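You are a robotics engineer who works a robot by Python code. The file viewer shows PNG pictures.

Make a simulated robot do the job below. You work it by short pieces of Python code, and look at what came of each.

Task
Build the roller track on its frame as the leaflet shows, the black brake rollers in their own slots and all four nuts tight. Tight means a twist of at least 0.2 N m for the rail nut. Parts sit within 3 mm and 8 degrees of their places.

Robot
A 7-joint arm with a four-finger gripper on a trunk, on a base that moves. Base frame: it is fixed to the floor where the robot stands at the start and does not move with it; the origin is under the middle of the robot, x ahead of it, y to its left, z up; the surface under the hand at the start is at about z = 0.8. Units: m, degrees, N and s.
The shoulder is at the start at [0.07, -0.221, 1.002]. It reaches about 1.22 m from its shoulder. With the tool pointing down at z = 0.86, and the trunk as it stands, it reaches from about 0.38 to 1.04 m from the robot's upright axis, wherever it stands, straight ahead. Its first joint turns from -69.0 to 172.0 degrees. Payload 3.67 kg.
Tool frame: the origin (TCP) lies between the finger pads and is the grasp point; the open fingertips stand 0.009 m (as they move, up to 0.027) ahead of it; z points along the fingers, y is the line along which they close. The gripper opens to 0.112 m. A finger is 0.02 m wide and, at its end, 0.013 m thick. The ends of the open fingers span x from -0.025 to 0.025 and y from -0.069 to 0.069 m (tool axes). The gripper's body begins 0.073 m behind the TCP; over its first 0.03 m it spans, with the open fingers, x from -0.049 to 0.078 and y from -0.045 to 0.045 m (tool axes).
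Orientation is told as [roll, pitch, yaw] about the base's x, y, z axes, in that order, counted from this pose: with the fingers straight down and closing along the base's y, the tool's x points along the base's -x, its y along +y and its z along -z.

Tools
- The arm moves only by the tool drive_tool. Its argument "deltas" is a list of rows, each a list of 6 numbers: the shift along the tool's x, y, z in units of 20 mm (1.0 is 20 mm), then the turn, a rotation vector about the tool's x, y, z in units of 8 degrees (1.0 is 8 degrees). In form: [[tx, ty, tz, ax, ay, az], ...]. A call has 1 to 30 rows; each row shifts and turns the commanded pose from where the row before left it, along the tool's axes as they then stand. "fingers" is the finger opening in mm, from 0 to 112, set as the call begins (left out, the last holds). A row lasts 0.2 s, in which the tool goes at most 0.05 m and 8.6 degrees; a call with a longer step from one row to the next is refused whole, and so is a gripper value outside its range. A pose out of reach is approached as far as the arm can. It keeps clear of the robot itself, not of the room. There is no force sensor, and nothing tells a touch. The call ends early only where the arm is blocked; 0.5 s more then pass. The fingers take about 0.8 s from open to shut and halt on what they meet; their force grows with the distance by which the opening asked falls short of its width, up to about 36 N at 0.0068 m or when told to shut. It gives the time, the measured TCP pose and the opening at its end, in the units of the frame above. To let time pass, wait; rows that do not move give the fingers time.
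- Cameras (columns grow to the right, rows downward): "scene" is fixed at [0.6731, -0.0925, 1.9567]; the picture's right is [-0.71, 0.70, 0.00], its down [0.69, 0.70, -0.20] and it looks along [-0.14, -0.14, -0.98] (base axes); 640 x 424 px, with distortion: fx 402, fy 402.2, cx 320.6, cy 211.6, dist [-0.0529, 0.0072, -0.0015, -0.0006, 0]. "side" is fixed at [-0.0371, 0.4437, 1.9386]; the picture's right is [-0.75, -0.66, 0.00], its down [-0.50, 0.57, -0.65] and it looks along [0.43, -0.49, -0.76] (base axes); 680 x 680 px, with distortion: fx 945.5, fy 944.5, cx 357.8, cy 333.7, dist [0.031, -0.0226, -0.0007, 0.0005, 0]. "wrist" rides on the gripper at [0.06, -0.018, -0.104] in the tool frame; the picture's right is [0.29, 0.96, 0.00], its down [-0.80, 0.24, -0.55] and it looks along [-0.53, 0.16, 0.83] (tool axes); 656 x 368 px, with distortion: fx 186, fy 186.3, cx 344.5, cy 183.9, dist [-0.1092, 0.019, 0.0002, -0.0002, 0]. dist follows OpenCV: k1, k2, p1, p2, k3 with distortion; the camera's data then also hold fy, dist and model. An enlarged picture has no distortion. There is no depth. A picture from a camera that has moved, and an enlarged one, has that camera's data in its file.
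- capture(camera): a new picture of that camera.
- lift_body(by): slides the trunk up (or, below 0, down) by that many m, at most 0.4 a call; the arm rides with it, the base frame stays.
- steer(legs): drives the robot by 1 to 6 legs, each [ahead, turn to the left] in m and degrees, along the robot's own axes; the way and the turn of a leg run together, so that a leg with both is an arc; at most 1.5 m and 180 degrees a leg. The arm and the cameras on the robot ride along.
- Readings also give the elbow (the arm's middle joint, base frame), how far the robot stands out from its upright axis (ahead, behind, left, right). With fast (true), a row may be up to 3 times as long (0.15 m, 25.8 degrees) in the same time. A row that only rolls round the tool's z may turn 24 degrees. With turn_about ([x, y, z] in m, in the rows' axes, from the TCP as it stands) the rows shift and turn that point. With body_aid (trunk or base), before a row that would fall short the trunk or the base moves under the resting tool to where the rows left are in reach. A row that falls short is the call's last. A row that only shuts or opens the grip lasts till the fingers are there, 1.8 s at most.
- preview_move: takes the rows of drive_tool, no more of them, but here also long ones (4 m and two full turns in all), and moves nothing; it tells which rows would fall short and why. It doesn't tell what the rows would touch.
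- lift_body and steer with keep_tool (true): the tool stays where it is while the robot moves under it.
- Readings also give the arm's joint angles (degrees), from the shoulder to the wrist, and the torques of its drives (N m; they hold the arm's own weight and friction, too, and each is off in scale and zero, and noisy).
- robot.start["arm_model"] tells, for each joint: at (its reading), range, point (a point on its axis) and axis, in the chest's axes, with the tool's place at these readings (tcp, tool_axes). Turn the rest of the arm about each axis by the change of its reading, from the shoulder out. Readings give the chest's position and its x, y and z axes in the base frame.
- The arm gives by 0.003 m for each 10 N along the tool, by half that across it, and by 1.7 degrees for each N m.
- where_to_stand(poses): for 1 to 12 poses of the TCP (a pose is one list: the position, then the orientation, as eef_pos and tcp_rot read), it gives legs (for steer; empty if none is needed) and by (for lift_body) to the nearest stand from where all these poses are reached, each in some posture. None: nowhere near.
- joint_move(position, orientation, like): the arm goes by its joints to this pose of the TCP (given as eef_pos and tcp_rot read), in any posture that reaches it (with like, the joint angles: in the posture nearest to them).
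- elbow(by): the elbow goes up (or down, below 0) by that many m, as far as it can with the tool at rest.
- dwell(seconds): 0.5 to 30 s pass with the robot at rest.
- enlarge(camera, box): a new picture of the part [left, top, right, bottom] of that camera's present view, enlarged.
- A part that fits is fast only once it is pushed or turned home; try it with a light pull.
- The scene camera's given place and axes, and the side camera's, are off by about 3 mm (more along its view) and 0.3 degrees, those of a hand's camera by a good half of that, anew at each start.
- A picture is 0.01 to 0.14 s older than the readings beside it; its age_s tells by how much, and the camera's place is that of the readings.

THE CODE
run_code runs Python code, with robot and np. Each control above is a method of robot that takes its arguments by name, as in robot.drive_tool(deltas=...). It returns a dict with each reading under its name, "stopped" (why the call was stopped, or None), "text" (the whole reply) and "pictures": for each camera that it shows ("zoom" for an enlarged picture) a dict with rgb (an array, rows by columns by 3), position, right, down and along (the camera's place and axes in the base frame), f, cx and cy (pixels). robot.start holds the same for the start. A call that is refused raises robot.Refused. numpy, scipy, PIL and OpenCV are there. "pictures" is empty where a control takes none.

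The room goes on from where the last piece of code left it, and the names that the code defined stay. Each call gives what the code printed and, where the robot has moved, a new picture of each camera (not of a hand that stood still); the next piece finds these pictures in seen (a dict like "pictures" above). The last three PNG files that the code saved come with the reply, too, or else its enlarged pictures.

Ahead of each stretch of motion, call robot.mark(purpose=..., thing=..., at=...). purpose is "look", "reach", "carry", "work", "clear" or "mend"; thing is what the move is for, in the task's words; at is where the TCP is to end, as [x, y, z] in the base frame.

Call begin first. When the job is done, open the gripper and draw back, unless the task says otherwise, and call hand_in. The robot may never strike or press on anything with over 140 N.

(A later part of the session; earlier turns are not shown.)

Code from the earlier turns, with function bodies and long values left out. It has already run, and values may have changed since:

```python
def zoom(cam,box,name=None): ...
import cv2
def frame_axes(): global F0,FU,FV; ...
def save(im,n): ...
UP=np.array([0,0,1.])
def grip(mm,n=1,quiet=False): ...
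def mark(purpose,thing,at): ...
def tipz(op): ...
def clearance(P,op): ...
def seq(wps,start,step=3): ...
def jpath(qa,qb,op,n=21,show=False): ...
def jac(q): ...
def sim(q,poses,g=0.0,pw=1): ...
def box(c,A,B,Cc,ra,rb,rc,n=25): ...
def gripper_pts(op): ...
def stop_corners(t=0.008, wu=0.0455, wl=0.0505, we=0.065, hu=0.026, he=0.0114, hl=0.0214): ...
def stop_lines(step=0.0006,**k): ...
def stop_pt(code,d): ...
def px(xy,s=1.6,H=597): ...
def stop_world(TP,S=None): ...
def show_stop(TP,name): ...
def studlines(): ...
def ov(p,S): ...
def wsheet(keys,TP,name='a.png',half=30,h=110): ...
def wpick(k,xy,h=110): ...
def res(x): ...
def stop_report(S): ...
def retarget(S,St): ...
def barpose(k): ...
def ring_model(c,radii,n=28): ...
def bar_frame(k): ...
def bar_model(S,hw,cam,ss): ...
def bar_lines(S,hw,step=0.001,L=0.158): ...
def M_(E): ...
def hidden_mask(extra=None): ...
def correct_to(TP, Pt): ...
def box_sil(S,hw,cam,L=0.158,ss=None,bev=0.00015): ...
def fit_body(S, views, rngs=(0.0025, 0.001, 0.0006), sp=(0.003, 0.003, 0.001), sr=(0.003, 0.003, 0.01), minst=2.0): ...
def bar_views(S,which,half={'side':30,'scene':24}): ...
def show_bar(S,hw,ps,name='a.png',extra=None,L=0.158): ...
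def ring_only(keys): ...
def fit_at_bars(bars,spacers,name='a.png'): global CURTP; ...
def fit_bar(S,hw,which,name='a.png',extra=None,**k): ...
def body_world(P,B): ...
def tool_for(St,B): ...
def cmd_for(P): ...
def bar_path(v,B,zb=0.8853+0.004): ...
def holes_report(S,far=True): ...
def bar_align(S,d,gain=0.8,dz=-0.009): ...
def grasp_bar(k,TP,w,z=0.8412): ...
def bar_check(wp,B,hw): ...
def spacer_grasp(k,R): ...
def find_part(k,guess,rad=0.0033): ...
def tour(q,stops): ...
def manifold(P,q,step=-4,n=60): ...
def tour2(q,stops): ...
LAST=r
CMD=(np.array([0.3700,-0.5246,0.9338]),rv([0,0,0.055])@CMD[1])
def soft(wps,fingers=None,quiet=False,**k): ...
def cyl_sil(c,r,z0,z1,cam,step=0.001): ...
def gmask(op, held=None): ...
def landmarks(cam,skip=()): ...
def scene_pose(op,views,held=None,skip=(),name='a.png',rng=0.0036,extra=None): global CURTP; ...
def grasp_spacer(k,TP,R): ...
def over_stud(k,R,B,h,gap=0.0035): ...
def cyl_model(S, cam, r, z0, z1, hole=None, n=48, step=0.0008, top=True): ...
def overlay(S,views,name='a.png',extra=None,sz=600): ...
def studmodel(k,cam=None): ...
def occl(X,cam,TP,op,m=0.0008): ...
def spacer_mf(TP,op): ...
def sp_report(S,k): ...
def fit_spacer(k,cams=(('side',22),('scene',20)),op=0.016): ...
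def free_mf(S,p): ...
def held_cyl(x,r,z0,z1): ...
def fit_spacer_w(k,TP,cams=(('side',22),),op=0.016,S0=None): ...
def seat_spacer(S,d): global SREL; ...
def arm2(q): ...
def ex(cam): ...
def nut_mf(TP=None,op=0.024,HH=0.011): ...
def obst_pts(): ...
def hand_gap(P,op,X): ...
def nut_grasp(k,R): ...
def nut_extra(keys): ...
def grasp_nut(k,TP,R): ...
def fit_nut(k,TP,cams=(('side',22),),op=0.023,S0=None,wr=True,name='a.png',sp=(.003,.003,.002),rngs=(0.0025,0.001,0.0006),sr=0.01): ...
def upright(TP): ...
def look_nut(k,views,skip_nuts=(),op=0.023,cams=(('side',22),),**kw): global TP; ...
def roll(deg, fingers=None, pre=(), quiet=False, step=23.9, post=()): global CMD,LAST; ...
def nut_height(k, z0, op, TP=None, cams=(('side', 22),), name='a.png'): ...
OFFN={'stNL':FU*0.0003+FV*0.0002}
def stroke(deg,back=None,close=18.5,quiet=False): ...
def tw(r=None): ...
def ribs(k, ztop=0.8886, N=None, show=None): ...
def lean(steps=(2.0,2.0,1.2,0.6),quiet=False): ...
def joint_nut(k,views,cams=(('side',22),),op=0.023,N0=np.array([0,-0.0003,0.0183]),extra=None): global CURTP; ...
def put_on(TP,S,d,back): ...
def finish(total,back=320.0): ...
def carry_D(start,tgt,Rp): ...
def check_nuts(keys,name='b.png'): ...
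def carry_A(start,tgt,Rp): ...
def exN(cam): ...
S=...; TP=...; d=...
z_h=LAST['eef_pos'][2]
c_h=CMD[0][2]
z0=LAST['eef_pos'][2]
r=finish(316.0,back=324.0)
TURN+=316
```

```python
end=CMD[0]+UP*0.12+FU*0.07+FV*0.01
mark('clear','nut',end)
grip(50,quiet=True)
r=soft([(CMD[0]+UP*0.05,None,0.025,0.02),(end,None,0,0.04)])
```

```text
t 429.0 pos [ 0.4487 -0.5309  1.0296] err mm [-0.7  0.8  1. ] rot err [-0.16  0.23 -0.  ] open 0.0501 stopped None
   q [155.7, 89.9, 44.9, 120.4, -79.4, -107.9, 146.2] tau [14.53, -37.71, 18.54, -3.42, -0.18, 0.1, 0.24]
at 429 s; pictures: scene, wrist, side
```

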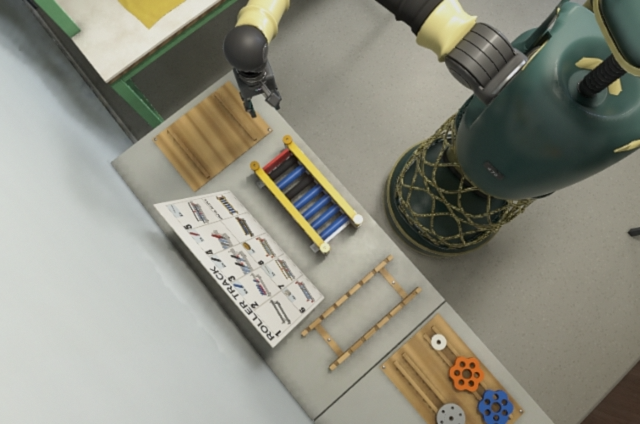

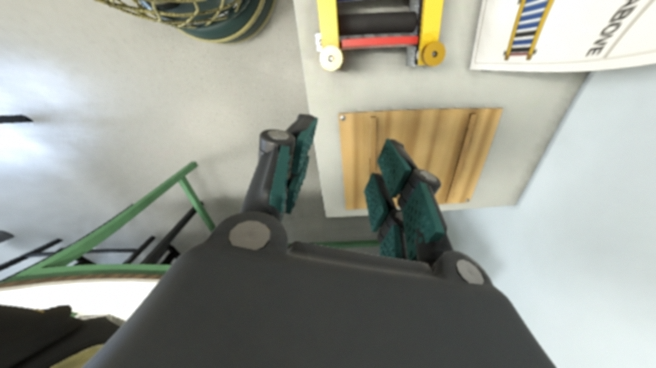

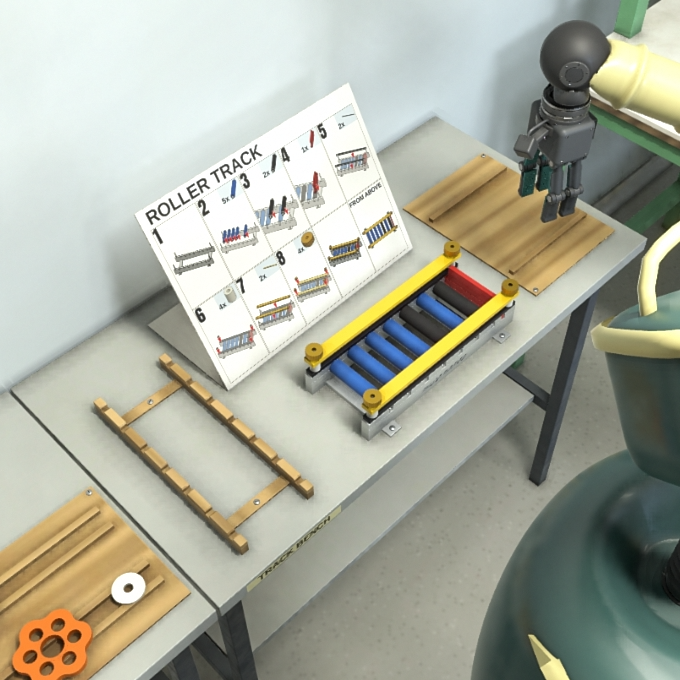

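```python
check_nuts(['stNL','stFL','stFR','stNR'],'b.png')
a=zoom('side',[295,225,535,465])['rgb']; b=zoom('side',[320,195,410,285])['rgb']
c=zoom('scene',[225,125,395,262])['rgb']
save(np.hstack([a,b,cv2.resize(c,(int(680*c.shape[1]/c.shape[0]),680))]),'a.png')
s0=robot.start['pictures']
save(np.vstack([np.hstack([s0['side']['rgb'],seen['side']['rgb']]),cv2.resize(np.hstack([s0['scene']['rgb'],seen['scene']['rgb']]),(1360,450))]),'c.png')
```

```text
body fit n 318 med 0.116 shift [ 0.25 -0.07 -0.16] turn [0.07 0.39 0.  ] sd [0.04 0.04 0.09] [0.38 0.37 0.01]
stNL top z 0.8886 off the stud mm [0.05 0.25]
body fit n 318 med 0.125 shift [ 0.21 -0.   -0.16] turn [0.1  0.48 0.  ] sd [0.04 0.04 0.09] [0.39 0.38 0.01]
stFL top z 0.8886 off the stud mm [-0.01  0.21]
body fit n 320 med 0.092 shift [ 0.12 -0.26 -0.19] turn [0.21 0.21 0.  ] sd [0.04 0.06 0.09] [0.34 0.34 0.01]
stFR top z 0.8886 off the stud mm [0.26 0.14]
body fit n 318 med 0.096 shift [ 0.12 -0.15 -0.16] turn [0.37 0.08 0.  ] sd [0.04 0.06 0.09] [0.34 0.37 0.01]
stNR top z 0.8886 off the stud mm [0.14 0.13]
at 429 s; pictures: t.png, b.png, c.png
```

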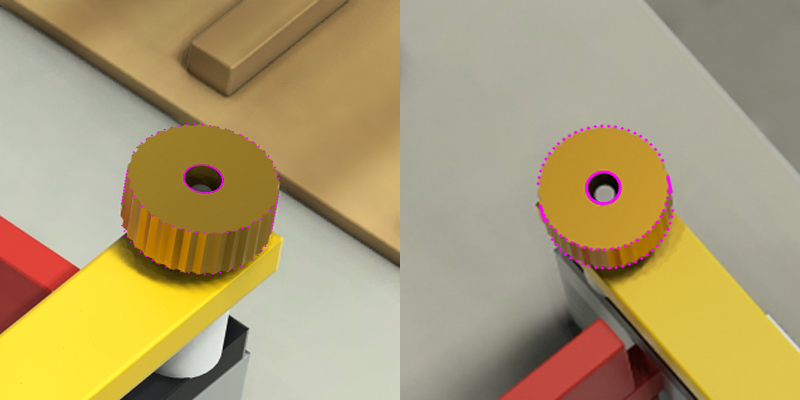

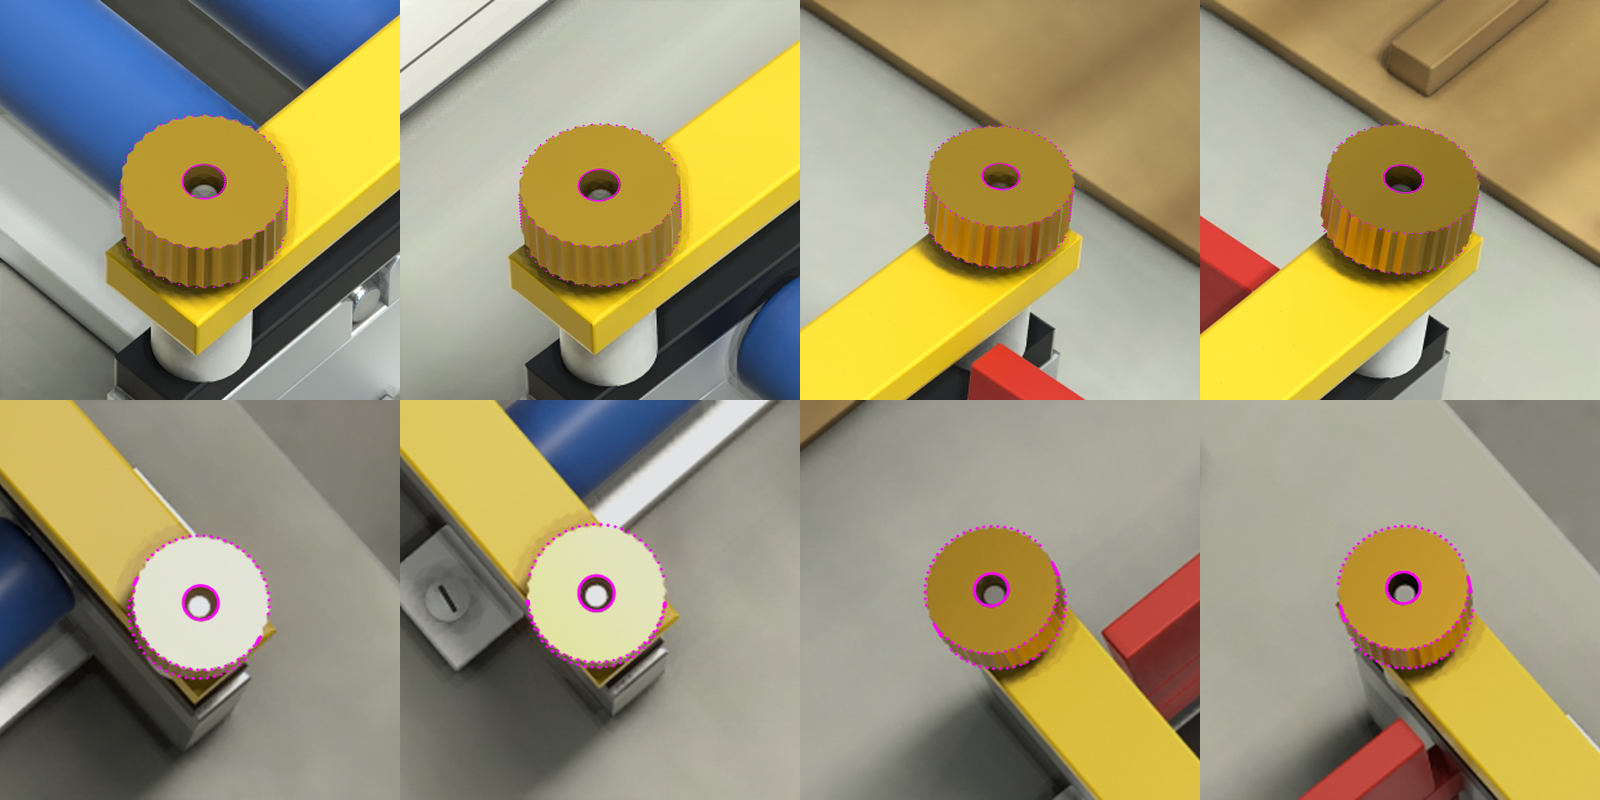

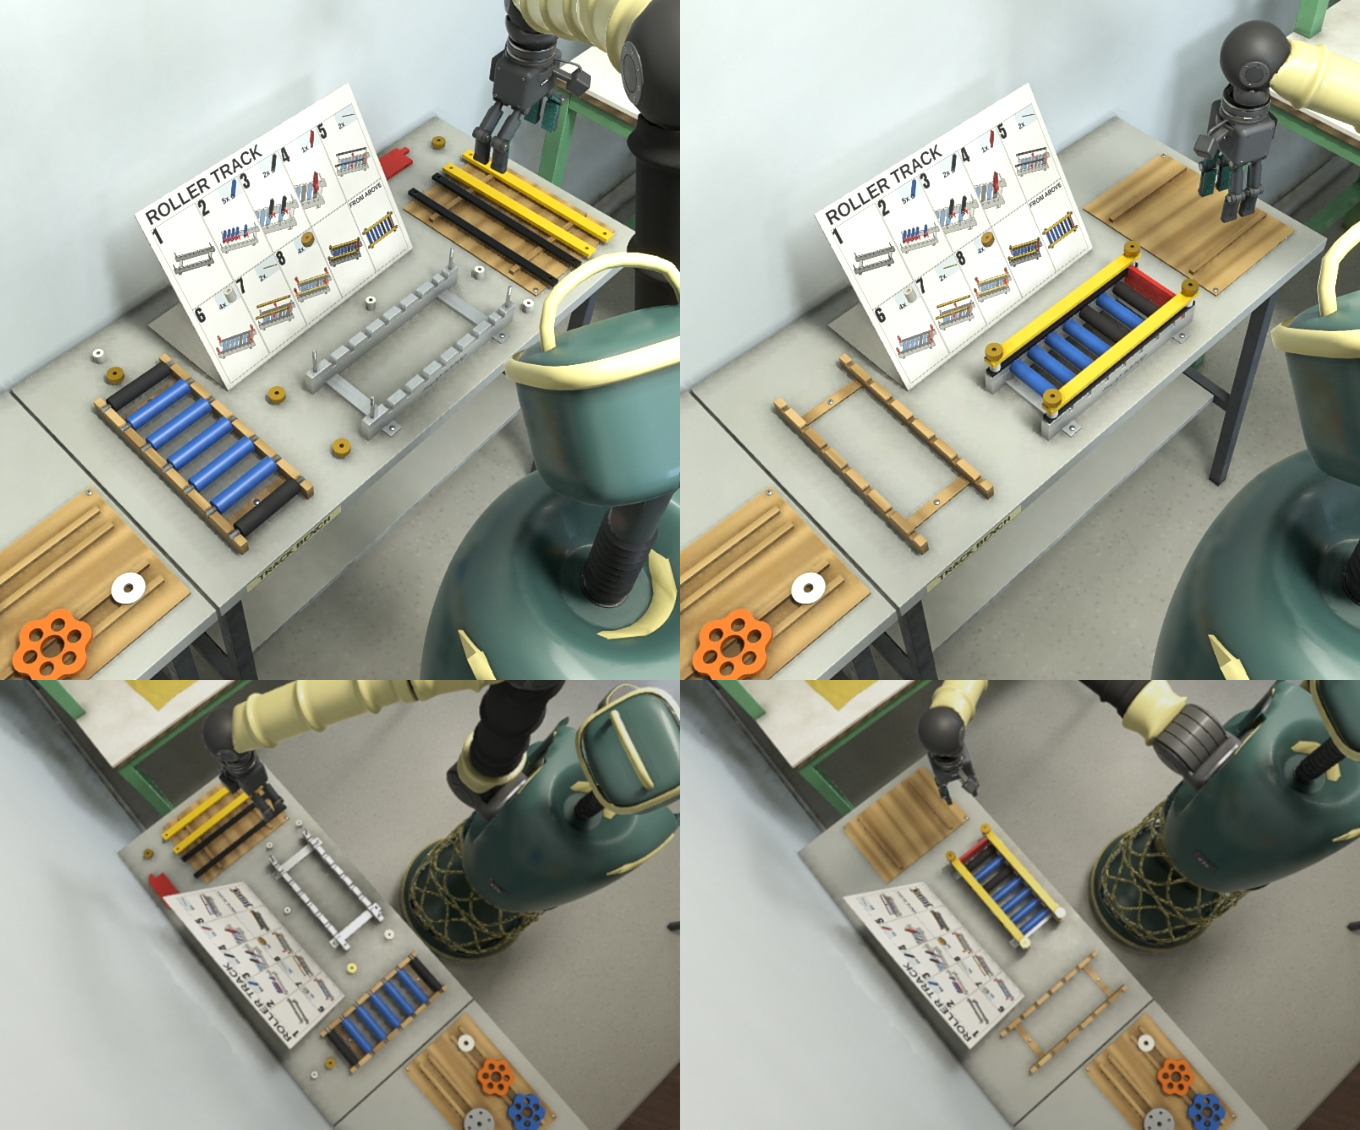

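```python
save(np.hstack([a,b]),'a.png'); save(cv2.resize(c,None,fx=1.6,fy=1.6,interpolation=cv2.INTER_CUBIC),'b.png')
save(zoom('wrist',[300,0,460,90])['rgb'],'c.png')
```

```text
at 429 s; pictures: a.png, b.png, c.png
```

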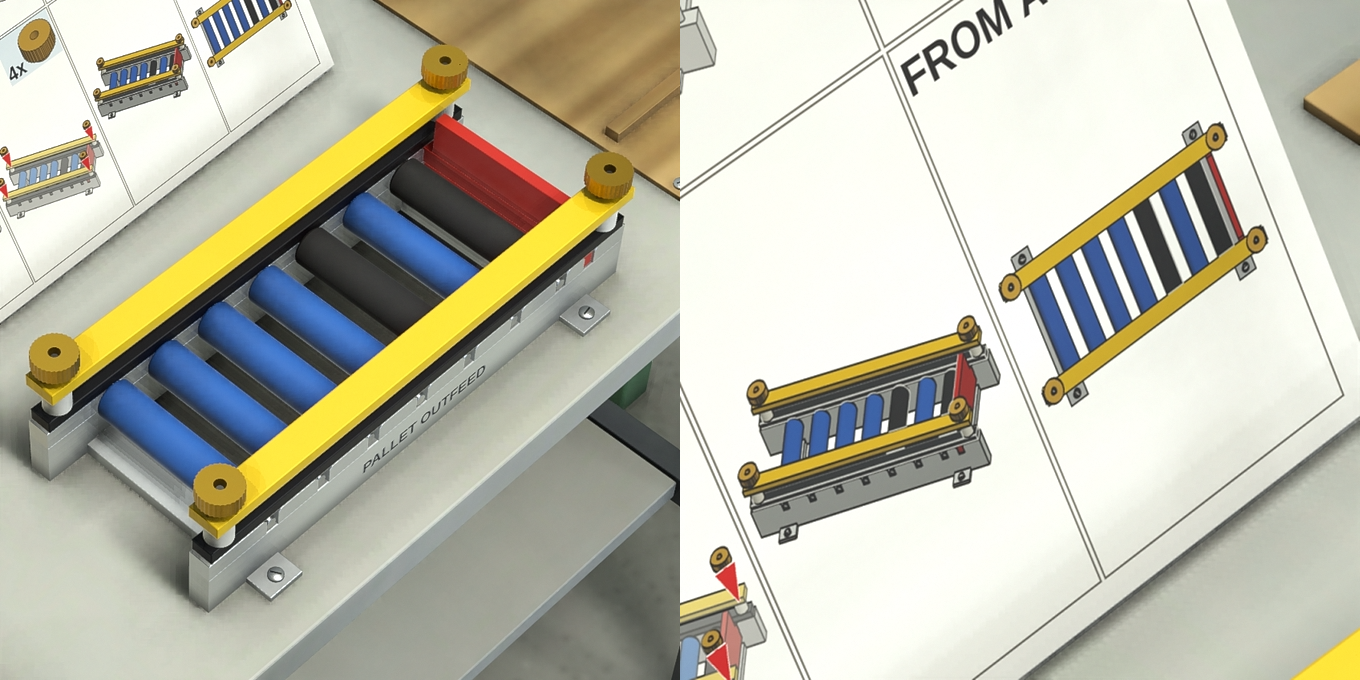

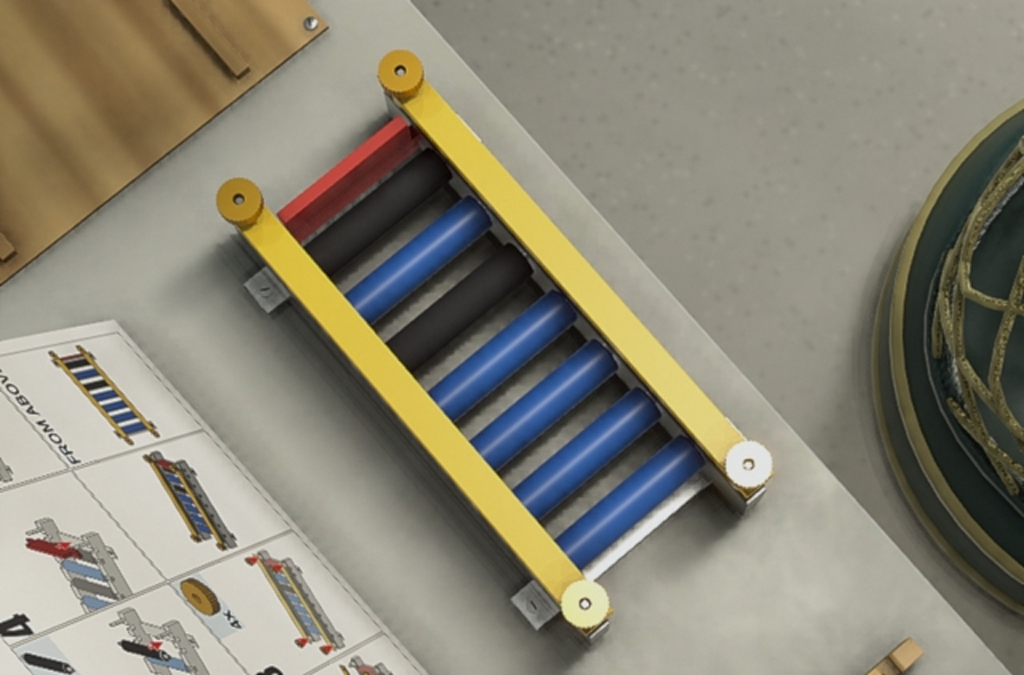

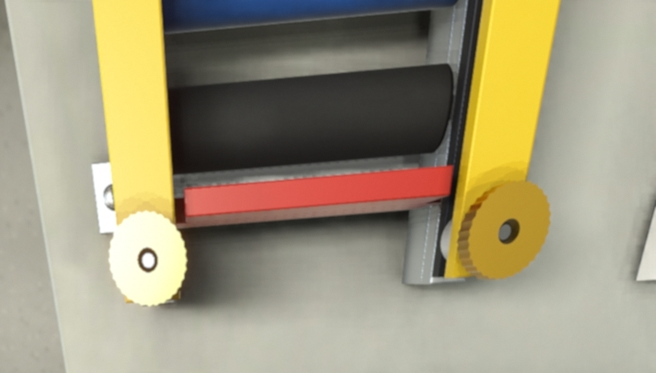

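Request:
hand_in()

```text
Handed in.
```

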